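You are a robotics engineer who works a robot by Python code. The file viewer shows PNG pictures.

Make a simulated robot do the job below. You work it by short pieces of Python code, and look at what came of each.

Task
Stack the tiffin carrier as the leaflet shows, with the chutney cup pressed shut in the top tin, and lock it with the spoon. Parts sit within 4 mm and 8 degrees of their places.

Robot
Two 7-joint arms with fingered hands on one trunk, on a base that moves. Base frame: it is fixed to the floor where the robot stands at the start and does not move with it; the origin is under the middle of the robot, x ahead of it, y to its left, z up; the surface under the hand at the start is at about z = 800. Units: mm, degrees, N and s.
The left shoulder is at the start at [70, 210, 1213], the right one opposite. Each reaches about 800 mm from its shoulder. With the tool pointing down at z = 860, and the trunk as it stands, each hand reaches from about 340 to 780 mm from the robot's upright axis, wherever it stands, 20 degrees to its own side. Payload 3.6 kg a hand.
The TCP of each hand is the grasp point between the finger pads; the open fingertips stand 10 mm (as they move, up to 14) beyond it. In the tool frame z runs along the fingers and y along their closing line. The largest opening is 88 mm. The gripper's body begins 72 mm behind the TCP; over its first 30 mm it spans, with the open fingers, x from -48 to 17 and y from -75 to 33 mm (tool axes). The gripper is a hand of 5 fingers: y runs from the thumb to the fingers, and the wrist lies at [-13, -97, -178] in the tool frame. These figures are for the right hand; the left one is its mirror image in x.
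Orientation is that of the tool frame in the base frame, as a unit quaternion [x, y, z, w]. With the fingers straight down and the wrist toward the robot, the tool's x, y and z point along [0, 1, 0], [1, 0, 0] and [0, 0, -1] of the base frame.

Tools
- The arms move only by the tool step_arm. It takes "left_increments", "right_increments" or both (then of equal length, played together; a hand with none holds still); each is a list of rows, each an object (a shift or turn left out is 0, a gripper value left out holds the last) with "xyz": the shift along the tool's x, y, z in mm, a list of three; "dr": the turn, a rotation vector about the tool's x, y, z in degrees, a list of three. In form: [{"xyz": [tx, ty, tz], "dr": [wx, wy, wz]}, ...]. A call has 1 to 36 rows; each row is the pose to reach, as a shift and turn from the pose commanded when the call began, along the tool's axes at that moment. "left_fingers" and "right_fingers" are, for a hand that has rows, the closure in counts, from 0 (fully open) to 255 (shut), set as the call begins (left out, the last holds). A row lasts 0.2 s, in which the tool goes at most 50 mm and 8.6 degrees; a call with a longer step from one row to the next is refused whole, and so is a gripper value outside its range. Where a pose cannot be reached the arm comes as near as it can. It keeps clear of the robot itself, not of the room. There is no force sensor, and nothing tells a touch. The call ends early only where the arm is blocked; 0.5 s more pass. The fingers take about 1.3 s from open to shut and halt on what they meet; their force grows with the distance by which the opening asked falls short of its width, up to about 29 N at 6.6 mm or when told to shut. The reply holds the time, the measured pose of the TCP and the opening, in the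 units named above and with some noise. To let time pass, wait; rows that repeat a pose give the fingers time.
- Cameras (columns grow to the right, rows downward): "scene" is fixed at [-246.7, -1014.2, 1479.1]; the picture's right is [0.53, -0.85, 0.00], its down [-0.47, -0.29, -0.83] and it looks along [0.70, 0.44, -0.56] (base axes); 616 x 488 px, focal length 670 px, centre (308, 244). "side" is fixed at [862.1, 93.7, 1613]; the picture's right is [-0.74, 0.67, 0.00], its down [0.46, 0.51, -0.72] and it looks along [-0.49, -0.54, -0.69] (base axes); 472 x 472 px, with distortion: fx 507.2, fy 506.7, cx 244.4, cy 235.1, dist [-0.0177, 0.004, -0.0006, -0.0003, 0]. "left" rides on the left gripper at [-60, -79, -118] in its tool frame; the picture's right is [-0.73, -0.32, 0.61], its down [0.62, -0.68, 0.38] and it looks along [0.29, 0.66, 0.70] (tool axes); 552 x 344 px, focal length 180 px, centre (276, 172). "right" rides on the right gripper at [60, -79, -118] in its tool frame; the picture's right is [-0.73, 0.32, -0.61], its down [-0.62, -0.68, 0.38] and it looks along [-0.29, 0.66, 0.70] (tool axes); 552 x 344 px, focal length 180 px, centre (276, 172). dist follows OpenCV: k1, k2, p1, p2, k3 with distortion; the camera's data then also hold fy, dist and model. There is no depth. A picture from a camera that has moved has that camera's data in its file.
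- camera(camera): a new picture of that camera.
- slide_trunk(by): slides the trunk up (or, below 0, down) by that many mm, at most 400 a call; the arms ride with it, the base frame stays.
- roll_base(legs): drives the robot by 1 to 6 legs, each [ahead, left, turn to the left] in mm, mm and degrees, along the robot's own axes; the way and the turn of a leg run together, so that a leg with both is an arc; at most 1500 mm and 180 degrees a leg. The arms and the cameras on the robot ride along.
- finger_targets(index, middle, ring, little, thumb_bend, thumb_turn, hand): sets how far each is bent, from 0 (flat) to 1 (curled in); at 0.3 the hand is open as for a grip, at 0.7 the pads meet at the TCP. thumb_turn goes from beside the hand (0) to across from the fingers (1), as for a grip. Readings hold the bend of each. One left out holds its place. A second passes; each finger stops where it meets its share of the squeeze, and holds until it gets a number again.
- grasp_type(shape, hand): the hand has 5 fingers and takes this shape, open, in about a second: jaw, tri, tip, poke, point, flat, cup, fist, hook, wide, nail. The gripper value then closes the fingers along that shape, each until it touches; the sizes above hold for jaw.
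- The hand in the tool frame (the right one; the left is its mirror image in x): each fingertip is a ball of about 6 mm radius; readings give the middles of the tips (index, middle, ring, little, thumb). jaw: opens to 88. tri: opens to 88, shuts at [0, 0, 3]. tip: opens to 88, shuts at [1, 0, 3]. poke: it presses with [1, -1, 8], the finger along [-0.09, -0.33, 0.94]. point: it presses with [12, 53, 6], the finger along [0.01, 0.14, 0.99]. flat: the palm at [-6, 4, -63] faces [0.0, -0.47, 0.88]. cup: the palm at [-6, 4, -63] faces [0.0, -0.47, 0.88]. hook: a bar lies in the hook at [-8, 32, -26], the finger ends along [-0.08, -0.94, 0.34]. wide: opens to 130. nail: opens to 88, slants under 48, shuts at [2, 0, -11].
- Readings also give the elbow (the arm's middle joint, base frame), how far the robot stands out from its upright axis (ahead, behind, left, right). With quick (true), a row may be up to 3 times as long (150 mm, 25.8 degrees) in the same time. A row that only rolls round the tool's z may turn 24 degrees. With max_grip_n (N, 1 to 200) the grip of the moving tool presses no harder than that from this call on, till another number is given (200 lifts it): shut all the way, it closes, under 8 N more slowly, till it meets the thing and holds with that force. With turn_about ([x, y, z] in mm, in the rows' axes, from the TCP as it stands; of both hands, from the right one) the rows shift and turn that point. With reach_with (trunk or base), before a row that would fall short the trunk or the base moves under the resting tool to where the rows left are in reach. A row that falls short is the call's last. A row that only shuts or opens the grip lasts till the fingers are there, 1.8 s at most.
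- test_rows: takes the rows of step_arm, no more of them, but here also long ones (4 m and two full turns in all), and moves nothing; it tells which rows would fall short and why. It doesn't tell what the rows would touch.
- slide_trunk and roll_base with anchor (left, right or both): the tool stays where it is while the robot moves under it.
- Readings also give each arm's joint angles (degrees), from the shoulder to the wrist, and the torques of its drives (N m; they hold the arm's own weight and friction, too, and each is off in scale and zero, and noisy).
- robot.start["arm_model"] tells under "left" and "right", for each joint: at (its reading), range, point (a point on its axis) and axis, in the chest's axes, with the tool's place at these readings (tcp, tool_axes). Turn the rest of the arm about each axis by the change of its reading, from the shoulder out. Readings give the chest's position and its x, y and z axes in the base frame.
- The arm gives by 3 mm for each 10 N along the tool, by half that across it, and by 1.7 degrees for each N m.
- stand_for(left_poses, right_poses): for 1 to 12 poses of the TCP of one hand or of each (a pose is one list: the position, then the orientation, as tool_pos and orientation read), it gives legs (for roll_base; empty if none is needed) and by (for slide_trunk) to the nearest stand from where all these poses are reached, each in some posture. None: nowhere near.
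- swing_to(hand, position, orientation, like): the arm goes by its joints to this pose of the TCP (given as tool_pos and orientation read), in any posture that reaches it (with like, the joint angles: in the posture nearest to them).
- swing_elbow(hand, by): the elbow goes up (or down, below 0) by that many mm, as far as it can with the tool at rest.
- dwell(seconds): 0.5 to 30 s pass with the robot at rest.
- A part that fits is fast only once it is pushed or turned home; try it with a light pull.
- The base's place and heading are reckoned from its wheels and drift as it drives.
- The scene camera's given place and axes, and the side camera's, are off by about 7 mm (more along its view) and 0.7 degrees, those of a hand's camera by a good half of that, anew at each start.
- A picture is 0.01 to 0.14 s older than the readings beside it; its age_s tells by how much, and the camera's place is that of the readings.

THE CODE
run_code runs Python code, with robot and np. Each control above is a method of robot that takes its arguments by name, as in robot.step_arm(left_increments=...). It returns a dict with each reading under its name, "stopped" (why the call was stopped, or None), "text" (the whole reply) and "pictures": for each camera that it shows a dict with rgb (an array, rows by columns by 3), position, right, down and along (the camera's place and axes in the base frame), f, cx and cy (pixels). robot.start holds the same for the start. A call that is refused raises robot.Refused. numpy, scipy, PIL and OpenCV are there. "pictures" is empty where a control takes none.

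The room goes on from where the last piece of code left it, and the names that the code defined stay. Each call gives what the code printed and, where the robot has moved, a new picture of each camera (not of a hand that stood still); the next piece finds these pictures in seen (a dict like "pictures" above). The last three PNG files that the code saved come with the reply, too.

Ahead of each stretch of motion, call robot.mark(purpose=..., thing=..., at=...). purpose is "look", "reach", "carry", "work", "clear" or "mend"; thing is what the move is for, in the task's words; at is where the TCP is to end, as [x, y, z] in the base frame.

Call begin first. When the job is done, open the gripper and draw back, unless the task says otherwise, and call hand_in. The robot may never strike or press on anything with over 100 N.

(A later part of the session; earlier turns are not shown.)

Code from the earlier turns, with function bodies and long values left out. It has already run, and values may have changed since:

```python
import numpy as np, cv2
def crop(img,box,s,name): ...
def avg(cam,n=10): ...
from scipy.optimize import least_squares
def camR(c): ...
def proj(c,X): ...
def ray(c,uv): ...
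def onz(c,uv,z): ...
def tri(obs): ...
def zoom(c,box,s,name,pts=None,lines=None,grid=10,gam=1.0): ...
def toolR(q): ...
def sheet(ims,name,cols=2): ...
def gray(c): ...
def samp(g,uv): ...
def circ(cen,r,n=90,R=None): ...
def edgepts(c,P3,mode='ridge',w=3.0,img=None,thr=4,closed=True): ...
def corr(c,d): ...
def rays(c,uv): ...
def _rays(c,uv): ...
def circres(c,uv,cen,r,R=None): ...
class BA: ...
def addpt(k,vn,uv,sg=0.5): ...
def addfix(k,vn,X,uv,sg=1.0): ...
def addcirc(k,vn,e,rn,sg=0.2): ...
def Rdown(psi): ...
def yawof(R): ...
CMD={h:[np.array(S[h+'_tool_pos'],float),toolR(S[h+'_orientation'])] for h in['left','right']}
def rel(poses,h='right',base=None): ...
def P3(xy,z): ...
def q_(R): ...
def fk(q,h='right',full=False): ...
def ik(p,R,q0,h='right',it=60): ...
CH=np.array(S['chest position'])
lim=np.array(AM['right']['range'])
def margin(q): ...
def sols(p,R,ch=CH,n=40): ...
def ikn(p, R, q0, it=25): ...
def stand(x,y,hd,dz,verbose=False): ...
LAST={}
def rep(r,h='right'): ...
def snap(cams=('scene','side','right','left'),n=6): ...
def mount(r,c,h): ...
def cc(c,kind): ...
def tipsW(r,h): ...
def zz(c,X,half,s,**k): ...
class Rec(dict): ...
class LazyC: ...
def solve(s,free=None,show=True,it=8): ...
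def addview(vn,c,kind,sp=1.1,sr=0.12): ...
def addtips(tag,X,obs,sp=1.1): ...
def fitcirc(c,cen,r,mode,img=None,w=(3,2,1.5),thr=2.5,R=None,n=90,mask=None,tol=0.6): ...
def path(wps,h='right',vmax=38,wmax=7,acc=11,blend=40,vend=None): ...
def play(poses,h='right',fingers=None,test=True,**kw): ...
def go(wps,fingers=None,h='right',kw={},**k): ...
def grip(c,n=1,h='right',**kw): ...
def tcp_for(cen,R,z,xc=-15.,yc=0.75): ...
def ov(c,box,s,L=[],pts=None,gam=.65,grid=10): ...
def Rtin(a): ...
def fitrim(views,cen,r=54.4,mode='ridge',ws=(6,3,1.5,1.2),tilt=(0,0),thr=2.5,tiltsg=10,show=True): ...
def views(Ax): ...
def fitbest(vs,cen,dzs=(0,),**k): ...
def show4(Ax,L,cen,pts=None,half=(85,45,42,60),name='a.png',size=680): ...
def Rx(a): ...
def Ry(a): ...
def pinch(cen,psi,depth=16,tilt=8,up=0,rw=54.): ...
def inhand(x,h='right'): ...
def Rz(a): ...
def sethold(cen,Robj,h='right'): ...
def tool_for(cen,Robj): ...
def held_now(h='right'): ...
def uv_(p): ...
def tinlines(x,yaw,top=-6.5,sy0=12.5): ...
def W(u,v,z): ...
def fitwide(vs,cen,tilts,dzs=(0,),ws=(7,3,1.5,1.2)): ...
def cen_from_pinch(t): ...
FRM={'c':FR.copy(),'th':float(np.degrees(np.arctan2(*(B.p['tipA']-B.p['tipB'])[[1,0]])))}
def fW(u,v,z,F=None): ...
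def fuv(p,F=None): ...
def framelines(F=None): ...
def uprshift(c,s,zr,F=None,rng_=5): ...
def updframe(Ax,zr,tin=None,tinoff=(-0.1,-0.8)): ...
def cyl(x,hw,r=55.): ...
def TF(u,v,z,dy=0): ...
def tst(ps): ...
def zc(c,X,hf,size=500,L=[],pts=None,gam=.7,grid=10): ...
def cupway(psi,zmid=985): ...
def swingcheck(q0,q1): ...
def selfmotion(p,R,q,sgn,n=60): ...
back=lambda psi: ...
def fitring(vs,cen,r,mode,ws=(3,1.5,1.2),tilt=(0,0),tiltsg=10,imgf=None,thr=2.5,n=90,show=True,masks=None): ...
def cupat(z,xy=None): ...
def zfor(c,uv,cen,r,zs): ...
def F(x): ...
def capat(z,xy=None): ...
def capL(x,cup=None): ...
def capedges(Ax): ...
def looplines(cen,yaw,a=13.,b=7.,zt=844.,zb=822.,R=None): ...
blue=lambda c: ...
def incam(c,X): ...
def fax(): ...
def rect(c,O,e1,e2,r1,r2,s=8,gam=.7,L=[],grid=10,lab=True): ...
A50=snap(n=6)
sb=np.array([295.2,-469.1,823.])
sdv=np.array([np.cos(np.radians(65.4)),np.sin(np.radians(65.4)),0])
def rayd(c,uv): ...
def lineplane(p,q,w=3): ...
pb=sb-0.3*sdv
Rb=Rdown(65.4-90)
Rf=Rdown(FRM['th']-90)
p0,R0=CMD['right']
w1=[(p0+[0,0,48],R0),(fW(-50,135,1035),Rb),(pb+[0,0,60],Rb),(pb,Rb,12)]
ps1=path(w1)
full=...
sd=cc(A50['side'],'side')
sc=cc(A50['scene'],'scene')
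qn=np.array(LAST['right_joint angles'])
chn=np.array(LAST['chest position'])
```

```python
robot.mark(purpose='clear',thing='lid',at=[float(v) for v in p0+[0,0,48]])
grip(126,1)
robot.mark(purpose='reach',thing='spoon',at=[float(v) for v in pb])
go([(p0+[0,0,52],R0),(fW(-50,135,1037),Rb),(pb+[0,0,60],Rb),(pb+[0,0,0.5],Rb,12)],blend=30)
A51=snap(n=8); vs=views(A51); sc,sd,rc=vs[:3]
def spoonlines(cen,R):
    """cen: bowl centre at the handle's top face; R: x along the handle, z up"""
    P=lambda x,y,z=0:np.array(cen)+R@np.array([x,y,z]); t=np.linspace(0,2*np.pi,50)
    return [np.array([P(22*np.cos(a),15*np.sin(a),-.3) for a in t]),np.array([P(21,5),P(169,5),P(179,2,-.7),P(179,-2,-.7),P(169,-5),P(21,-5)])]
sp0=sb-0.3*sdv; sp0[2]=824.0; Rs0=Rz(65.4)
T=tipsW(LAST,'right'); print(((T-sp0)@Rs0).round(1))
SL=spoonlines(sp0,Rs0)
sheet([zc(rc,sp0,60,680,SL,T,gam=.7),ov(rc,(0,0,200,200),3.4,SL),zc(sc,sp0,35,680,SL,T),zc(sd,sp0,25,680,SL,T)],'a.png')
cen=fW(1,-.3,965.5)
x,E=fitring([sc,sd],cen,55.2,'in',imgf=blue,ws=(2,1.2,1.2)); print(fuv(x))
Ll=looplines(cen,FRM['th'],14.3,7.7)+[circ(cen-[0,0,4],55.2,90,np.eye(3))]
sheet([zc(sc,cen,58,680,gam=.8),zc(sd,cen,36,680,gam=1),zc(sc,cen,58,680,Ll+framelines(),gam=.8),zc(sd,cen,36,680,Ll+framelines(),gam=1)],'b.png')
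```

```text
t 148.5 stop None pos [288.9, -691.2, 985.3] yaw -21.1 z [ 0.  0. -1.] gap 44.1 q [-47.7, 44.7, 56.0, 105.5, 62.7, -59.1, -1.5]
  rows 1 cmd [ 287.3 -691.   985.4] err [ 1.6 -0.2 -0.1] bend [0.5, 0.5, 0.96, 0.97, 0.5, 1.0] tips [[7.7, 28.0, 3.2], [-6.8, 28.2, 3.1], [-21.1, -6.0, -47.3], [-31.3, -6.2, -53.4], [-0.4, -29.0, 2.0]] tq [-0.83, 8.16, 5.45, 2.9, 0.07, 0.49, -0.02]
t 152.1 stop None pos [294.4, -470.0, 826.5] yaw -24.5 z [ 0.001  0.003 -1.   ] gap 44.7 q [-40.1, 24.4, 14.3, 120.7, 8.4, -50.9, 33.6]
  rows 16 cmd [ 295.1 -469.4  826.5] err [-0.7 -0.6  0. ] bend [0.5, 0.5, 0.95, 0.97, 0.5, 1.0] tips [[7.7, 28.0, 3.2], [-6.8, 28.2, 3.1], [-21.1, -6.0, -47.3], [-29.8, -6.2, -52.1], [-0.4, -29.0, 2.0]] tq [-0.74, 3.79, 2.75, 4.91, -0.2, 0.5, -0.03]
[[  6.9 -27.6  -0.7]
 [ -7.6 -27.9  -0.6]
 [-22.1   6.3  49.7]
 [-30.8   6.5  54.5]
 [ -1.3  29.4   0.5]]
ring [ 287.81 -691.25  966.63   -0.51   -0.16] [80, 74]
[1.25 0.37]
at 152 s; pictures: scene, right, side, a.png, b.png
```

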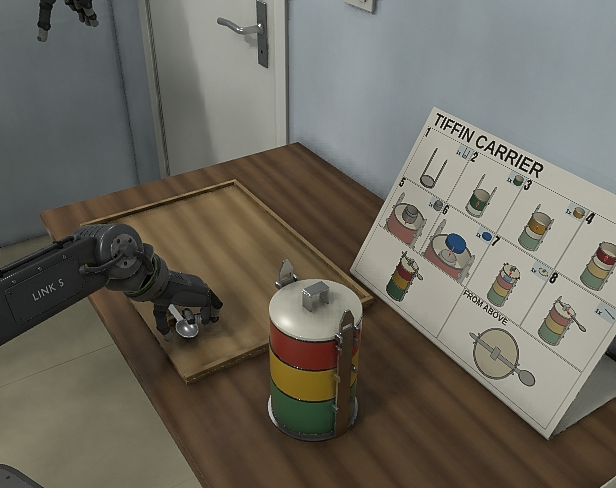

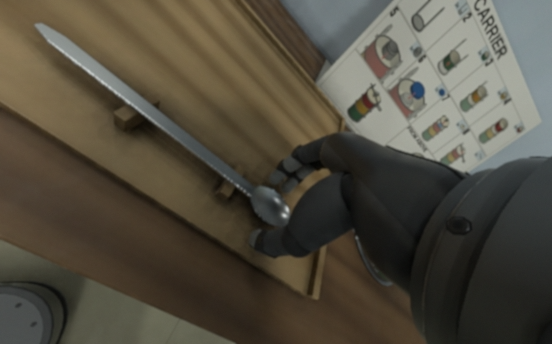

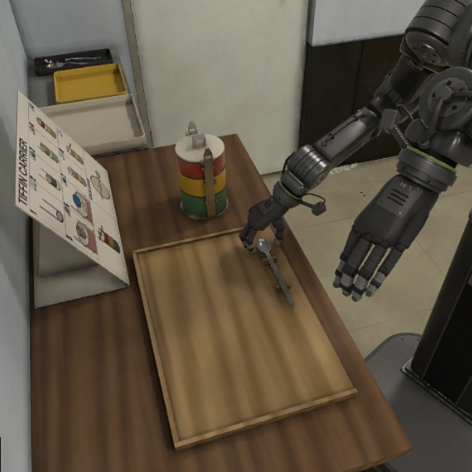

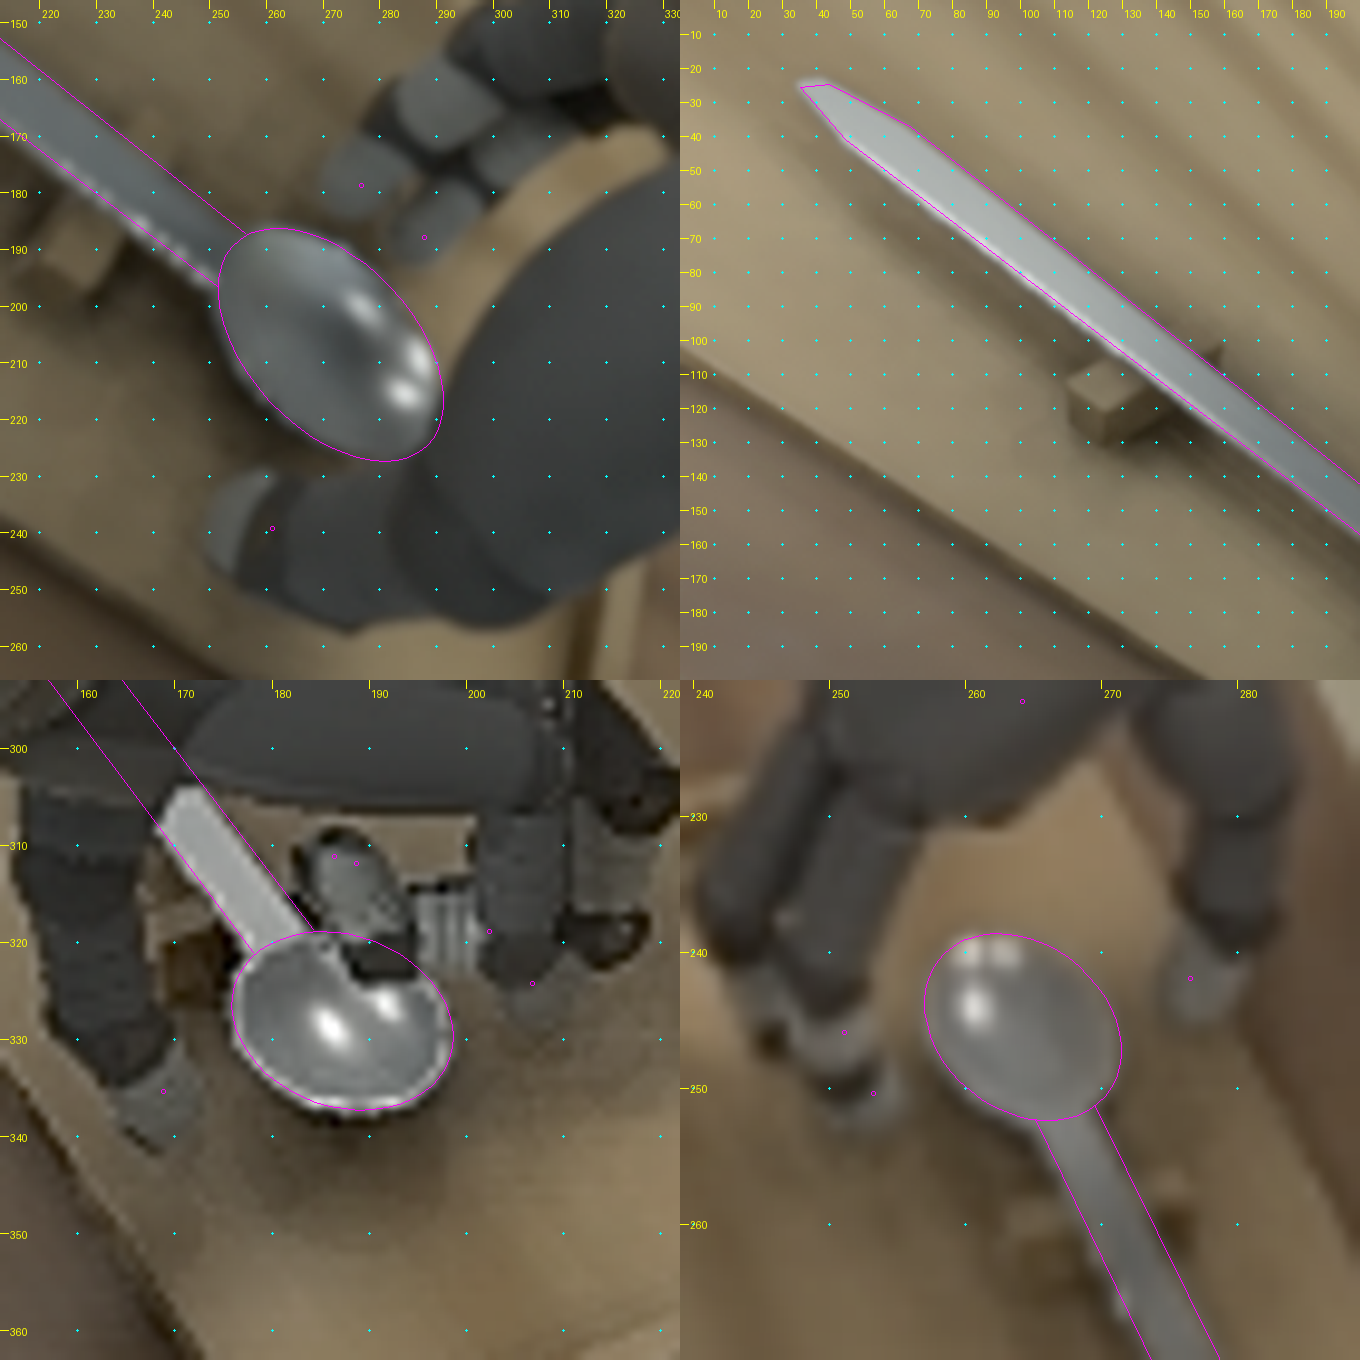

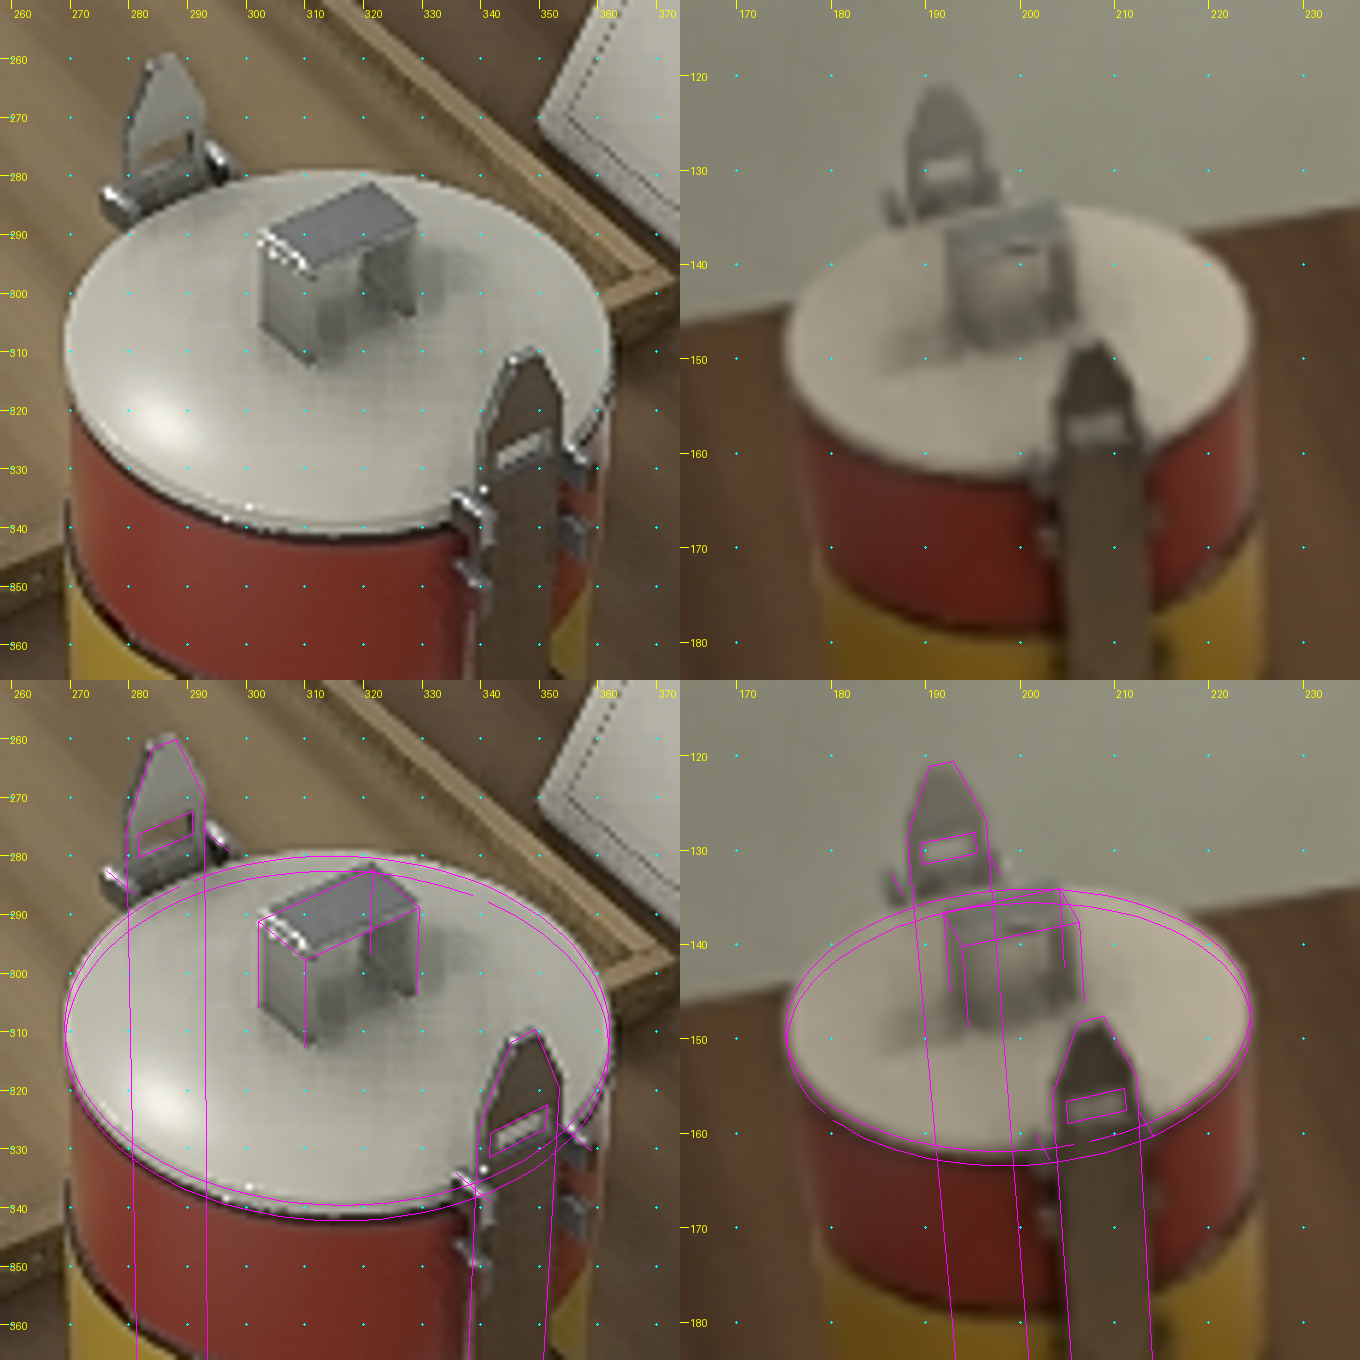

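```python
pg=pb+[0,0,-0.4]+0.3*sdv
robot.mark(purpose='reach',thing='spoon',at=[float(v) for v in pg])
play([(pg,Rb),(pg,Rb)],fingers=255,test=False,max_grip_n=12)
A52=snap(n=8); vs=views(A52); sc,sd,rc=vs[:3]
T=tipsW(LAST,'right'); print(((T-sp0)@Rs0).round(1))
sheet([zc(rc,sp0,60,680,SL,T,gam=.7),ov(rc,(0,0,200,200),3.4,SL),zc(sc,sp0,35,680,SL,T),zc(sd,sp0+sdv*80,50,680,SL,T)],'a.png')
```

```text
t 154.0 stop None pos [294.6, -469.1, 825.3] yaw -24.5 z [ 0.002  0.001 -1.   ] gap 17.0 q [-40.1, 24.2, 14.2, 120.7, 8.2, -50.8, 33.6]
  rows 2 cmd [ 295.2 -469.1  825.6] err [-0.6  0.  -0.3] bend [0.66, 0.68, 0.98, 0.99, 0.63, 1.0] tips [[7.3, 11.1, 2.0], [-6.4, 10.1, 0.8], [-21.2, -6.4, -49.7], [-30.5, -7.1, -55.9], [0.7, -7.9, -0.2]] tq [-1.12, 4.35, 2.82, 5.21, -0.15, 0.44, -0.03]
[[  7.4 -10.5  -0.7]
 [ -6.3  -9.6   0.5]
 [-21.2   7.   51. ]
 [-30.6   7.6  57.1]
 [  0.7   8.4   1.5]]
at 154 s; pictures: scene, right, side, a.png
```

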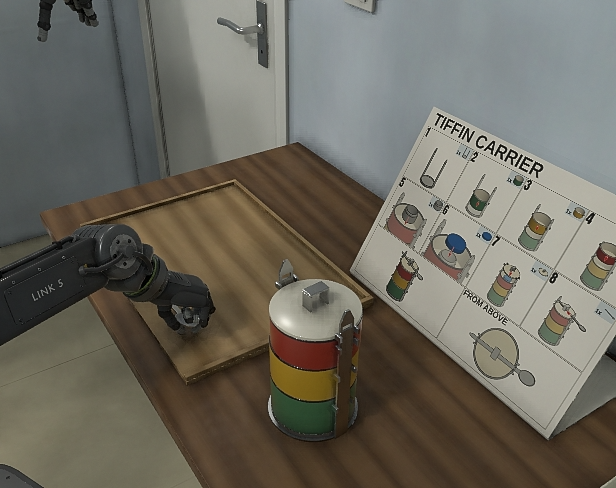

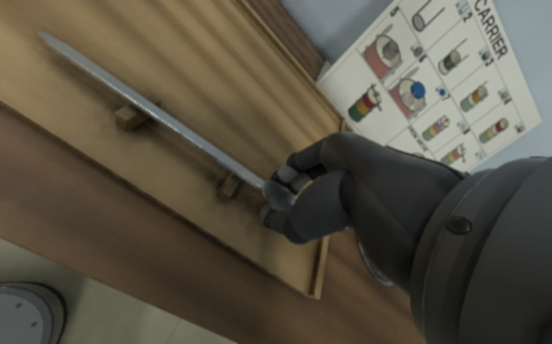

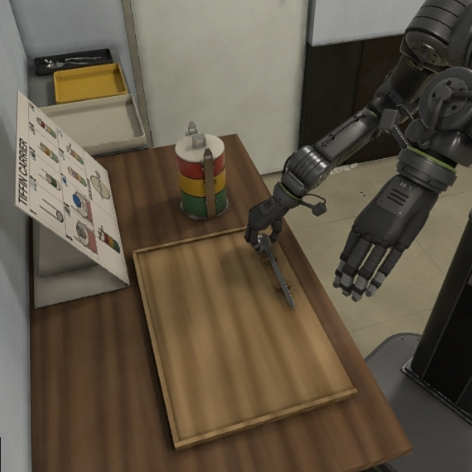

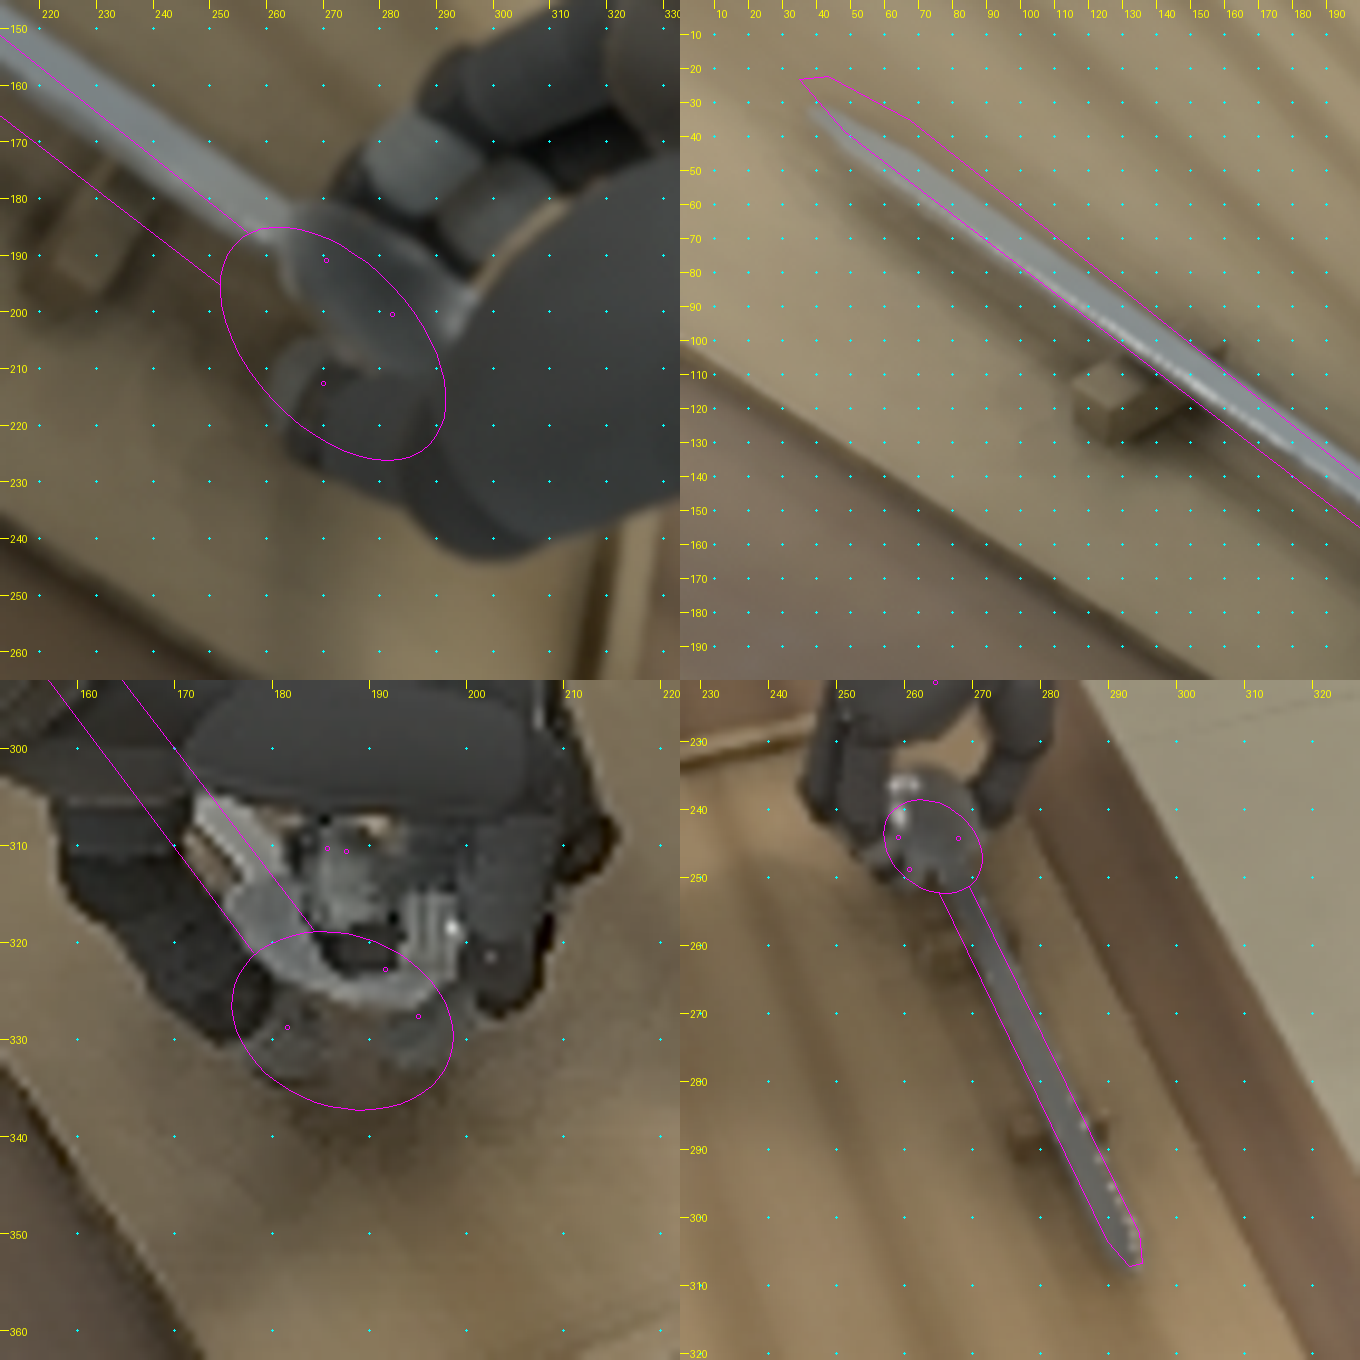

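```python
sheet([zc(rc,sp0+[0,0,10],40,680,gam=.6),ov(rc,(20,10,140,130),680/120,gam=.7),zc(sc,sp0+[0,0,10],30,680,gam=.6),zc(sd,sp0+[0,0,10],20,680,gam=.6)],'a.png')
v1=views(A51); 
sheet([zc(v1[2],sp0+[0,0,10],40,680,gam=.6),ov(v1[2],(20,10,140,130),680/120,gam=.7)],'b.png')
print(LAST['text'])
```

```text
time: 154.0
left_tool_pos: [462.6, -122.4, 1159.6]
left_orientation: [0.706, 0.708, 0.0, -0.001]
left_finger_gap: 87.8
left_shape: jaw
left_bend: [0.3, 0.3, 0.3, 0.3, 0.3, 0.97]
left_fingertips: [[-4.8, 49.8, 1.0], [9.2, 50.0, 2.4], [22.4, 49.3, -0.5], [36.2, 47.1, -16.0], [0.3, -49.8, 0.7]]
left_joint angles: [112.0, 15.4, -102.8, 113.3, 69.9, -80.8, 101.2]
left_joint torques: [12.4, 1.14, 5.5, -2.35, -0.54, -0.18, 0.22]
left_elbow: [352.7, 177.7, 1399.9]
right_tool_pos: [294.6, -469.1, 825.3]
right_orientation: [0.841, 0.541, 0.001, 0.0]
right_finger_gap: 17.0
right_shape: tri
right_bend: [0.66, 0.68, 0.98, 0.99, 0.63, 1.0]
right_fingertips: [[7.3, 11.1, 2.0], [-6.4, 10.1, 0.8], [-21.2, -6.4, -49.7], [-30.5, -7.1, -55.9], [0.7, -7.9, -0.2]]
right_joint angles: [-40.1, 24.2, 14.2, 120.7, 8.2, -50.8, 33.6]
right_joint torques: [-1.12, 4.35, 2.82, 5.21, -0.15, 0.44, -0.03]
right_elbow: [-85.9, -431.3, 1062.3]
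right joints allow a turn about the tool's z of: [60.0, -50.0]
trunk travel left (down, up): [-829.0, 111.0]
robot x, y, heading: [-0.0, -90.7, 0.3]
stands out: [527.0, 267.0, 323.0, 437.0]
chest position: [1.5, -88.8, 1293.0]
chest axes: [[1.0, 0.0016, -0.0015], [-0.0016, 1.0, 0.001], [0.0015, -0.001, 1.0]]
at 154 s; pictures: a.png, b.png
```

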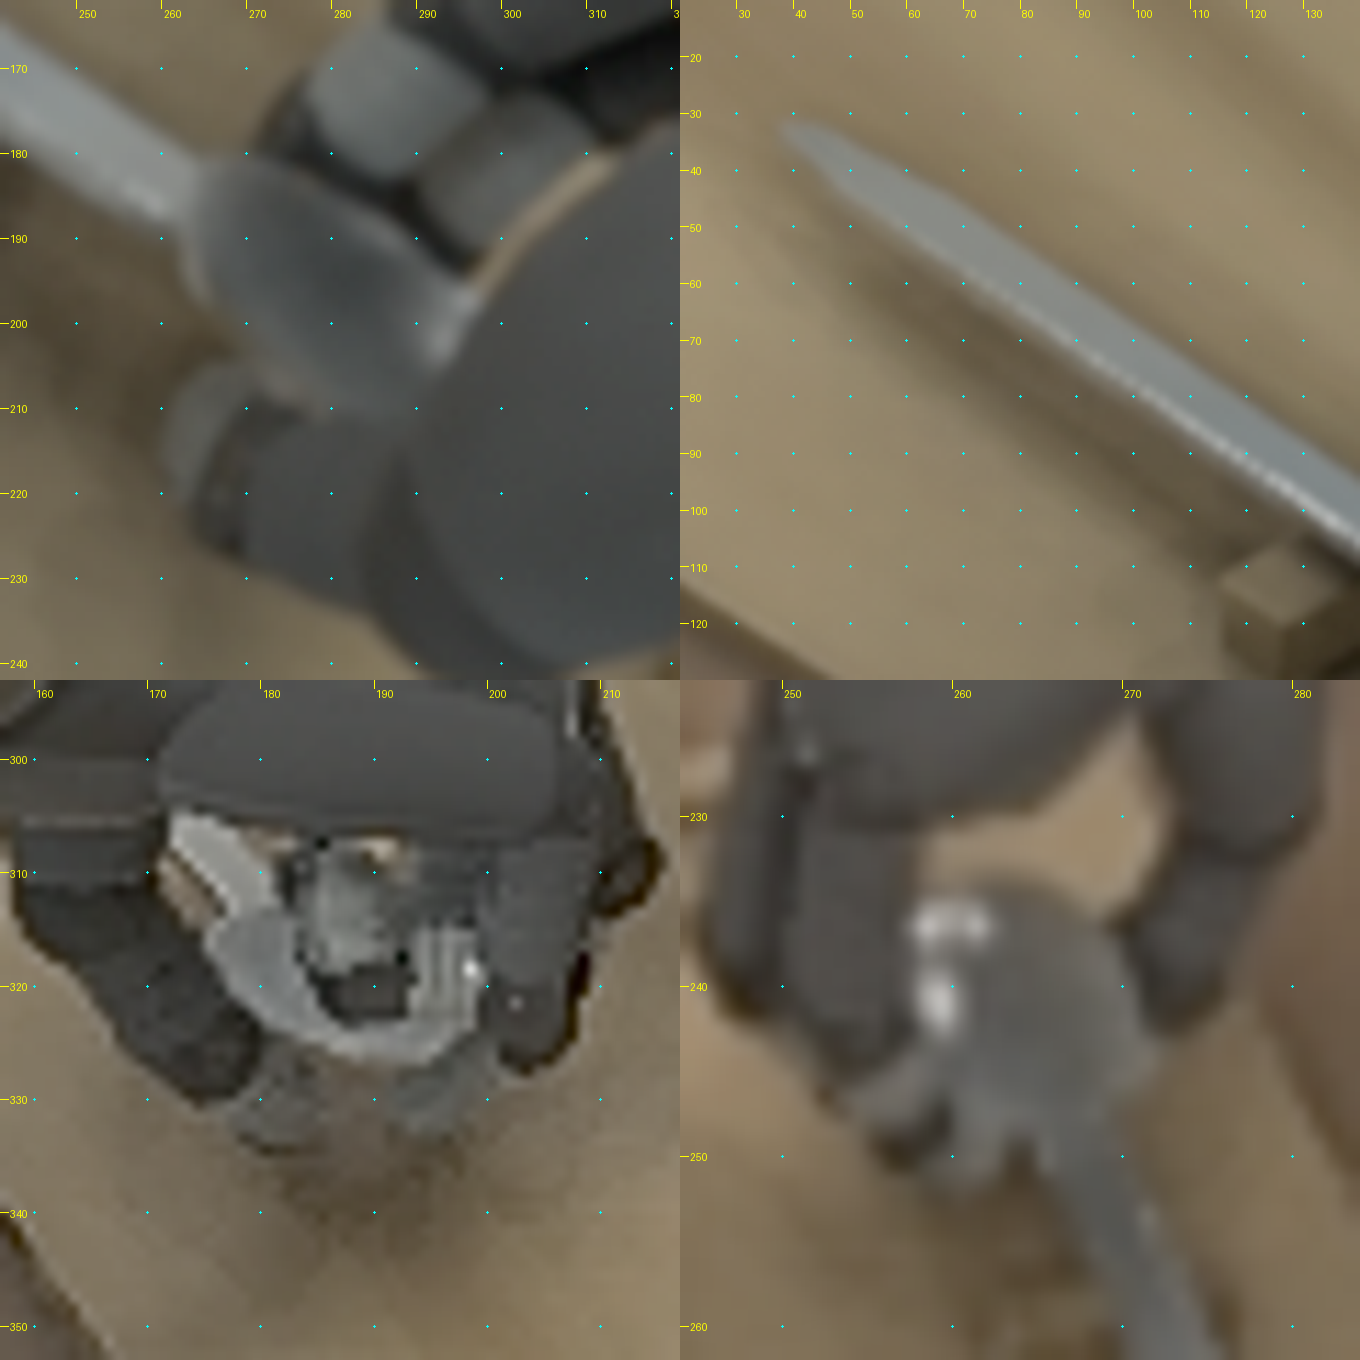

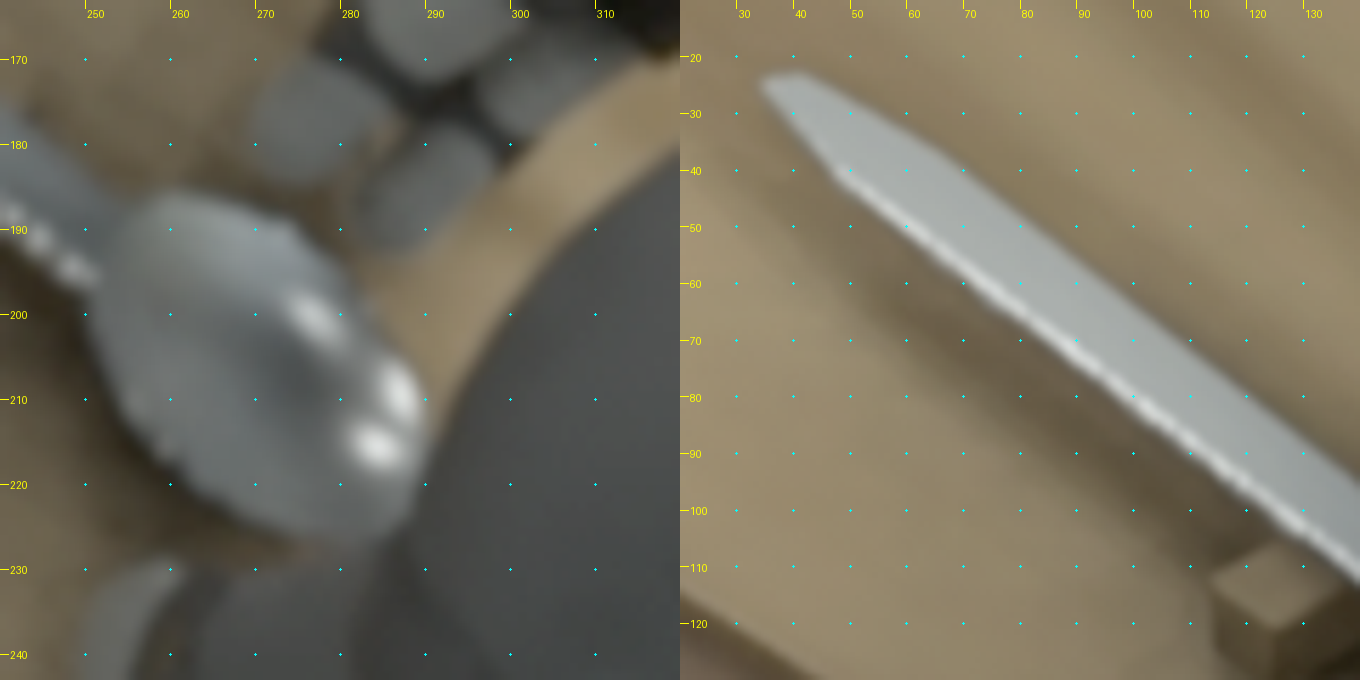

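```python
def Rsp(x): return Rz(x[3])@Ry(x[4])@Rx(x[5])   # yaw, pitch (tip down +), roll (thumb side up +)
TH_=2.6
def spW(x,P): return np.array(x[:3])+np.atleast_2d(P)@Rsp(x).T
def hedges(c,x,ss):
    """silhouette points of the handle: returns model points (spoon frame) and outward image normals"""
    out=[]
    for s in ss:
        Pc=np.array([[s,y,z] for y in(-5,5) for z in(0,-TH_)]); uv=proj(c,spW(x,Pc)); t=proj(c,spW(x,[[s+1,0,0]]))[0]-proj(c,spW(x,[[s,0,0]]))[0]; t/=np.linalg.norm(t); n=np.array([t[1],-t[0]]); d=uv@n
        out.append((Pc[np.argmax(d)],n)); out.append((Pc[np.argmin(d)],-n))
    return out
def bedges(c,x,angs):
    out=[]; cu=proj(c,spW(x,[[0,0,0]]))[0]
    for a in np.radians(angs):
        P=np.array([22*np.cos(a),15*np.sin(a),-.5]); Q=np.array([22*np.cos(a+.01),15*np.sin(a+.01),-.5]); u,v=proj(c,spW(x,[P,Q])); t=(v-u)/np.linalg.norm(v-u); n=np.array([t[1],-t[0]])
        out.append((P,n*np.sign(n@(u-cu))))
    return out
def chroma(c):
    f=c['f32']; return 200*(f[:,:,2]-f[:,:,0])/(f[:,:,2]+f[:,:,0]+20)
def findE(c,x,ed,w,img,thr,sign=1):
    o=[]; s=np.arange(-w-.8,w+.81,.1); H,W=img.shape
    for P,n in ed:
        u=proj(c,spW(x,[P]))[0]
        if not(4<u[0]<W-4 and 4<u[1]<H-4): continue
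        p=samp(img,u+s[:,None]*n); d=p[:-16]-p[16:]; d=np.abs(d) if sign==0 else d*sign; j=np.argmax(d)
        if d[j]>thr and 0<j<len(d)-1: o.append((c,P,n,u+s[j+8]*n))
    return o
def fitsp(x0,specs,pts=[],ws=(4,2,1.5),prior=(5,5,5,5,5,15),show=True):
    x=np.array(x0,float)
    for w in ws:
        E=[]
        for c,ef,img,thr,sign,wsc,wt in specs: E+=[e+(wt,) for e in findE(c,x,ef(c,x),max(1,w*wsc),img,thr,sign)]
        def F(x): return np.r_[[wt*n@(proj(c,spW(x,[P]))[0]-u) for c,P,n,u,wt in E],np.concatenate([wt*(proj(c,spW(x,[P]))[0]-np.array(u)) for c,P,u,wt in pts]+[[]]),(x-np.array(x0))/np.array(prior)]
        f=least_squares(F,x,loss='soft_l1',f_scale=.4); x=f.x
    if show: print('spoon',x.round(2),'n',len(E),'rms',np.sqrt(np.mean(f.fun**2)).round(2))
    return x,E
def SLx(x): return spoonlines(x[:3],Rsp(x))
TIP=np.array([179,0,-.8])
x0=np.r_[sp0,65.4,0,0]
xa,Ea=fitsp(x0,[(v1[2],lambda c,x:hedges(c,x,np.arange(26,166,5)),chroma(v1[2]),4,1,1,1),(v1[2],lambda c,x:bedges(c,x,np.arange(20,340,15)),chroma(v1[2]),4,1,1,1),(v1[1],lambda c,x:hedges(c,x,np.arange(26,166,5)),chroma(v1[1]),4,1,.4,1),(v1[1],lambda c,x:bedges(c,x,np.arange(20,340,15)),chroma(v1[1]),4,1,.4,1)],pts=[(v1[2],TIP,(37.5,23.5),1)],ws=(2,1.5))
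x1=np.r_[sp0+[0,0,13],65.4,6,20]
xb,Eb=fitsp(x1,[(rc,lambda c,x:hedges(c,x,np.arange(26,166,5)),chroma(rc),4,1,1,1),(sd,lambda c,x:hedges(c,x,np.arange(26,166,5)),chroma(sd),4,1,.4,1),(sd,lambda c,x:bedges(c,x,np.arange(120,220,15)),chroma(sd),4,1,.4,1),(rc,lambda c,x:bedges(c,x,np.arange(20,80,10)),chroma(rc),4,1,1,1)],pts=[(rc,TIP,(39.5,32.3),1)],ws=(5,3,1.5))
print((xb[:3]-sp0)@Rs0, (spW(xb,[TIP])[0]-sp0)@Rs0)
sheet([zc(rc,sp0+[0,0,10],40,680,SLx(xb),T,gam=.6),ov(rc,(20,10,140,130),680/120,SLx(xb),gam=.7),zc(sc,sp0+[0,0,10],30,680,SLx(xb),T,gam=.6),zc(sd,sp0+sdv*80,45,680,SLx(xb),T,gam=.6)],'a.png')
```

```text
spoon [ 295.63 -468.1   823.63   65.36   -0.     -4.61] n 155 rms 0.37
spoon [ 297.65 -468.05  838.19   66.02    6.43   19.44] n 114 rms 0.54
[ 2.26996285 -1.78928948 14.19250182] [180.04666366   0.40608284  -6.59848148]
at 154 s; pictures: a.png
```

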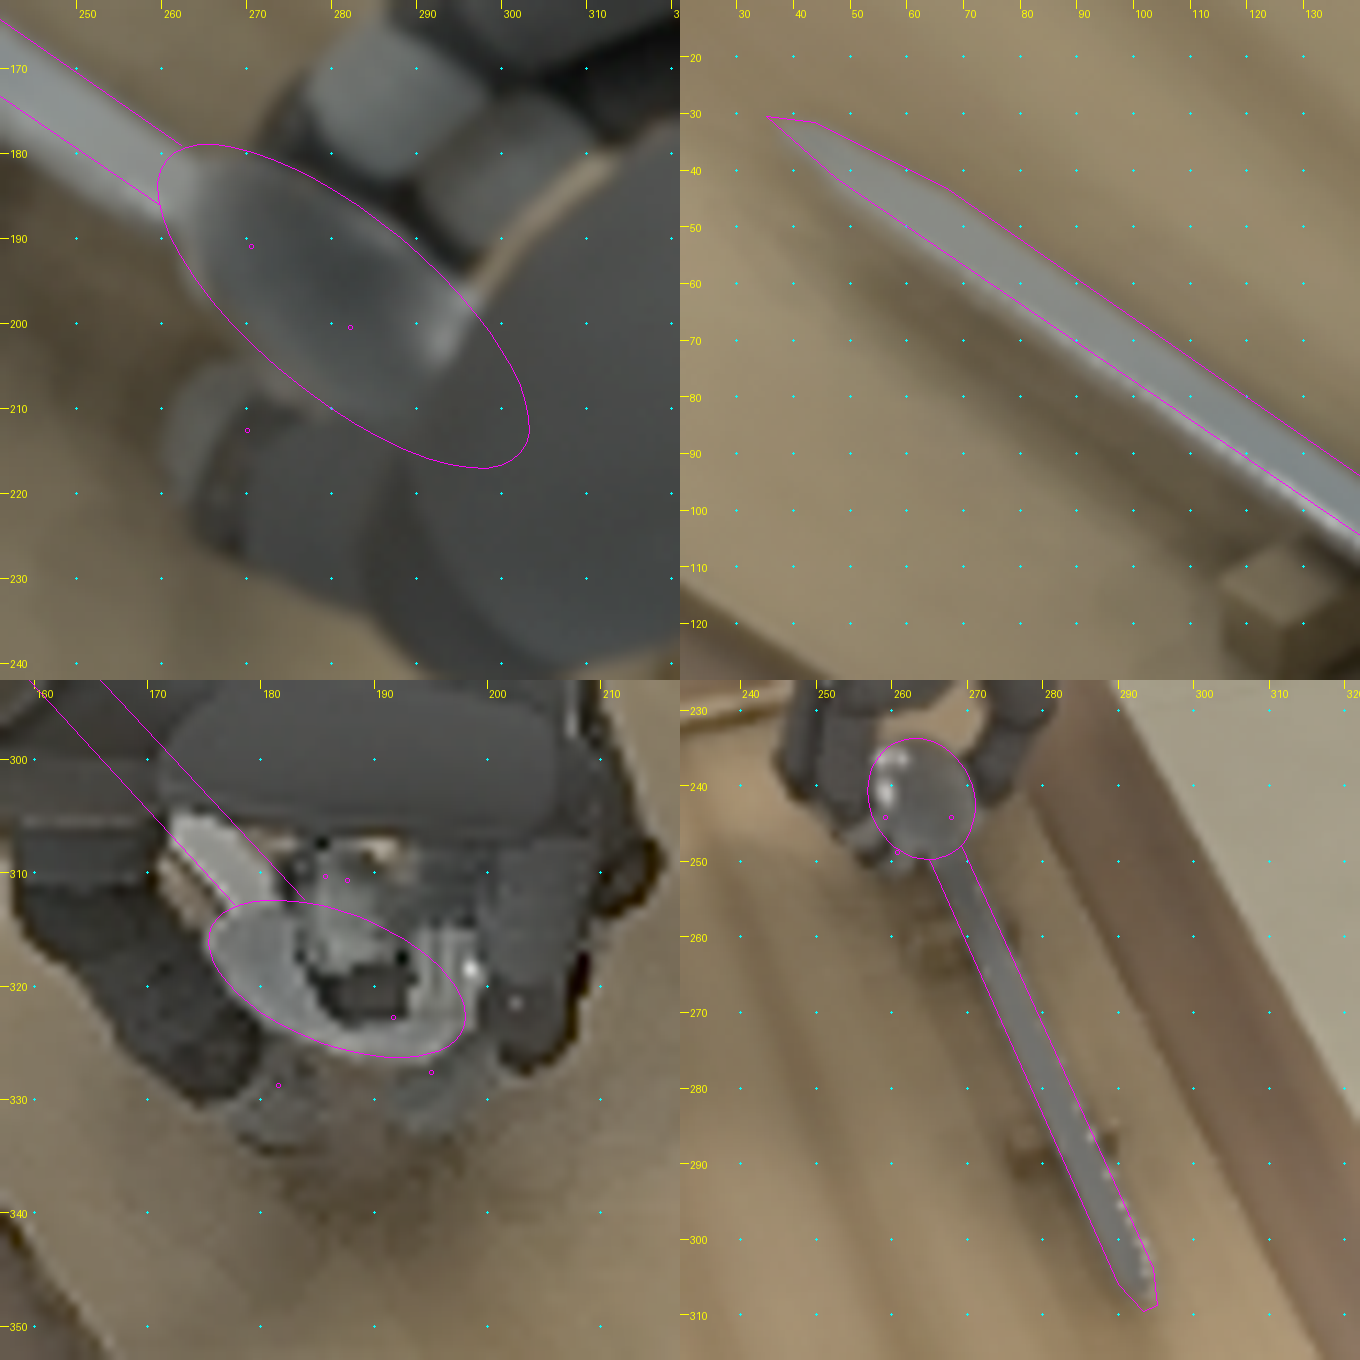

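```python
robot.mark(purpose='carry',thing='spoon',at=[float(v) for v in pg+[0,0,24]])
go([(pg+[0,0,24],Rb,7)])
A53=snap(n=8); vs=views(A53); sc,sd,rc=vs[:3]; T=tipsW(LAST,'right')
x1=xb+[0,0,24,0,0,0]
sheet([zc(rc,x1[:3],40,680,SLx(x1),T,gam=.6),ov(rc,(0,0,200,200),680/200,SLx(x1),gam=.7),zc(sc,x1[:3],30,680,SLx(x1),T,gam=.6),zc(sd,x1[:3]+sdv*80,50,680,SLx(x1),T,gam=.6)],'a.png')
```

```text
t 155.6 stop None pos [294.1, -470.4, 849.4] yaw -24.5 z [ 0.002  0.001 -1.   ] gap 10.0 q [-41.3, 25.5, 16.2, 125.1, 10.1, -54.5, 33.8]
  rows 5 cmd [ 295.2 -469.1  849.6] err [-1.1 -1.3 -0.2] bend [0.7, 0.7, 1.0, 1.0, 0.65, 1.0] tips [[7.3, 8.2, 1.9], [-7.3, 7.3, 0.6], [-20.8, -4.0, -54.9], [-31.1, -5.4, -59.2], [1.5, -5.2, 0.1]] tq [-1.2, 4.74, 2.95, 5.03, -0.15, 0.46, -0.01]
at 156 s; pictures: scene, right, side, a.png
```

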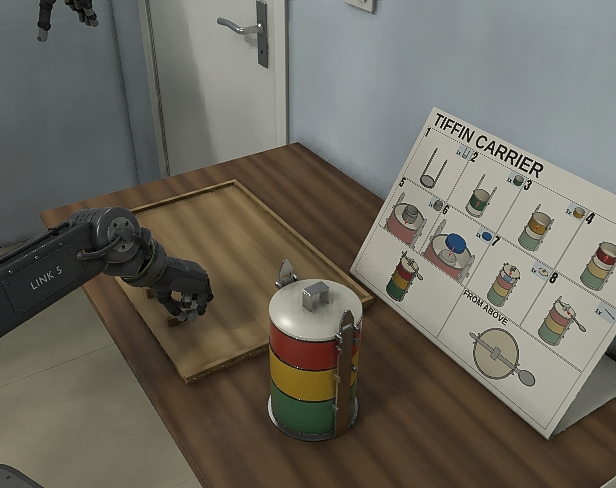

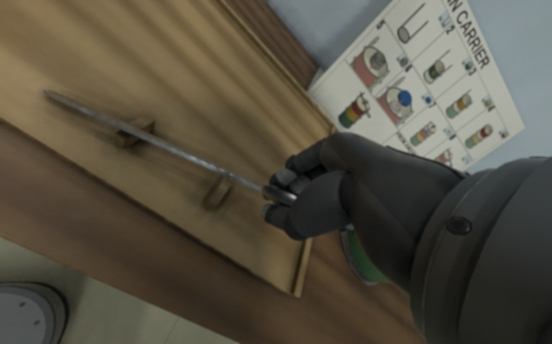

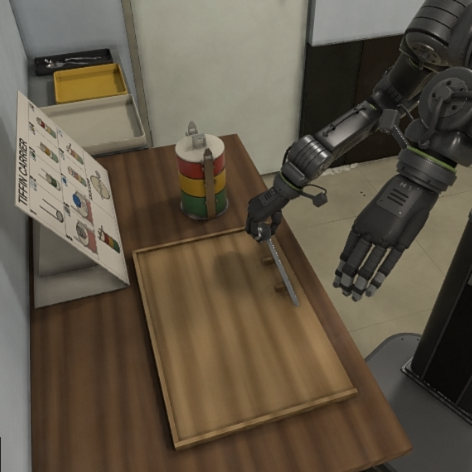

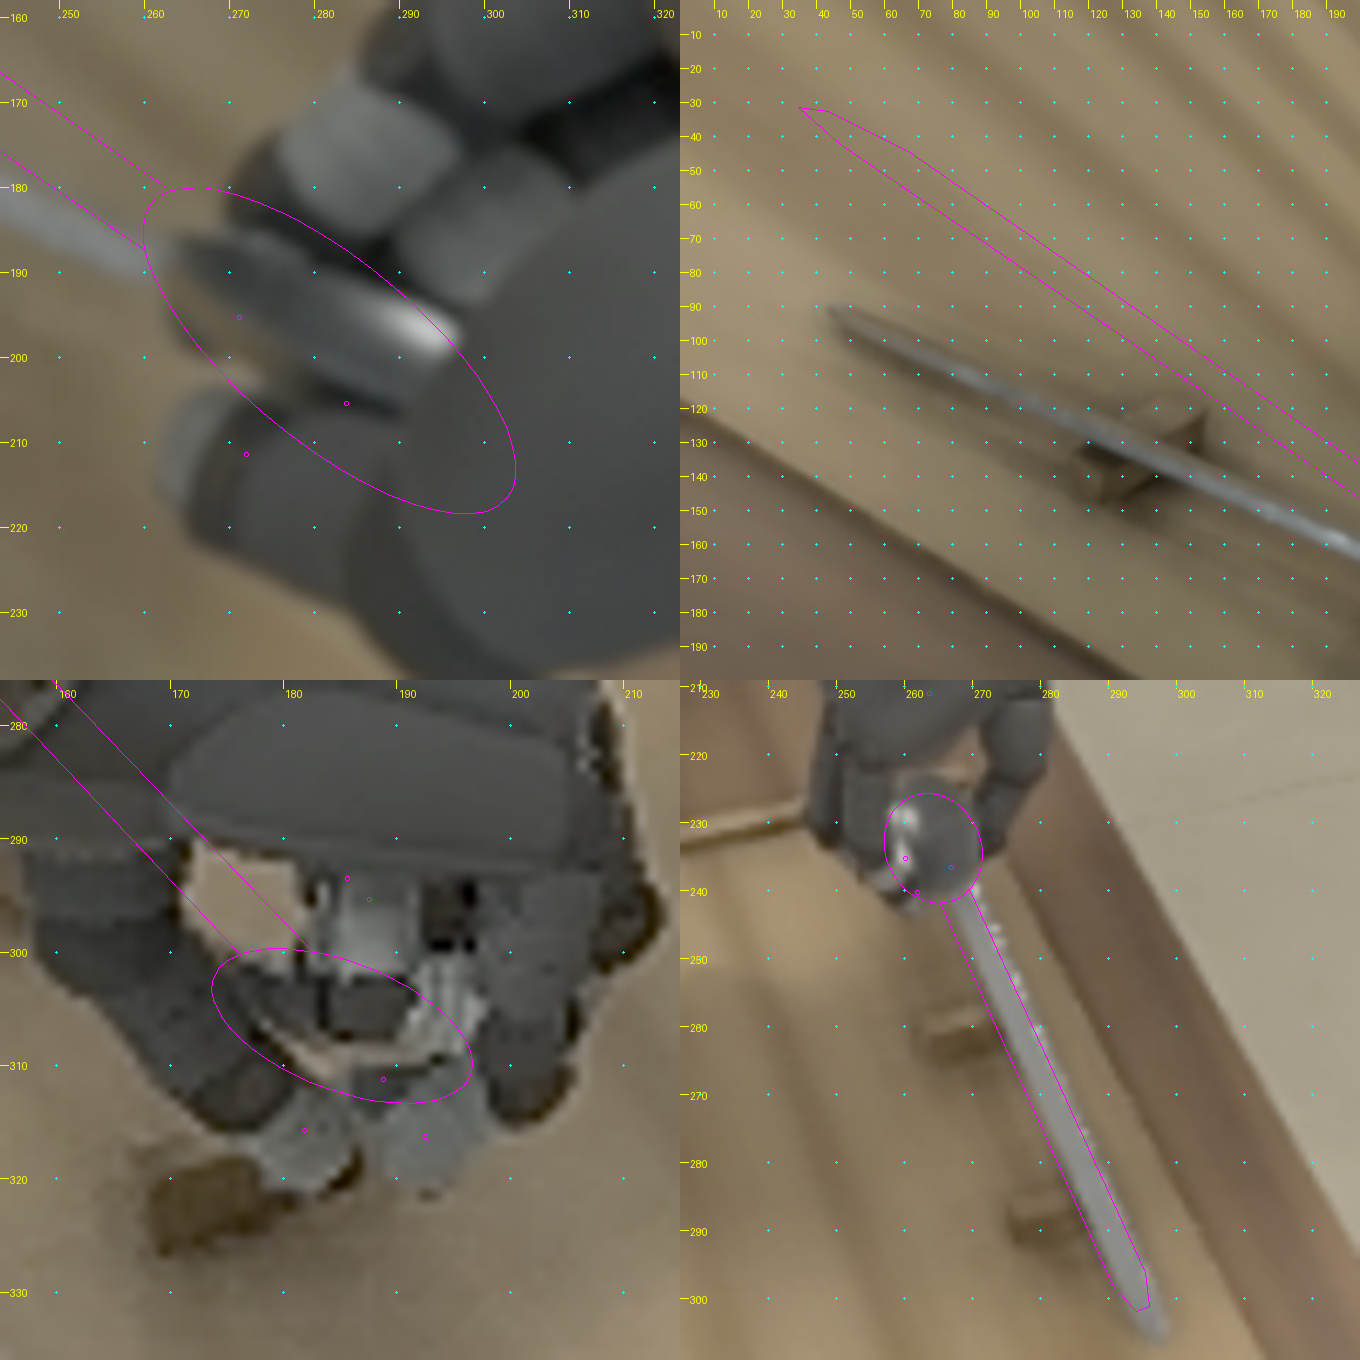

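```python
x1=np.r_[xb[:3]+[0,0,24],64.5,14,50]
xc,Ec=fitsp(x1,[(rc,lambda c,x:hedges(c,x,np.arange(26,166,5)),chroma(rc),4,1,1,1),(sd,lambda c,x:hedges(c,x,np.arange(26,166,5)),chroma(sd),4,1,.4,1)],pts=[(rc,TIP,(43.5,91),1),(sd,TIP,(297.8,306.5),1),(rc,np.array([22,0,-1.3]),(262,188),.7)],ws=(5,3,1.5))
for s in (0,38,118,179): print(s,((spW(xc,[[s,0,-1.3]])[0]-sp0)@Rs0).round(1))
sheet([zc(rc,xc[:3],40,680,SLx(xc),T,gam=.6),ov(rc,(20,40,220,240),680/200,SLx(xc),gam=.7),zc(sc,xc[:3],30,680,SLx(xc),T,gam=.6),zc(sd,xc[:3]+sdv*80,50,680,SLx(xc),T,gam=.6)],'a.png')
```

```text
spoon [ 297.28 -466.87  864.63   70.13   18.31   49.52] n 103 rms 0.53
0 [ 2.8  0.  39.8]
38 [38.8  3.  27.9]
118 [114.5   9.2   2.8]
179 [172.2  14.  -16.4]
at 156 s; pictures: a.png
```

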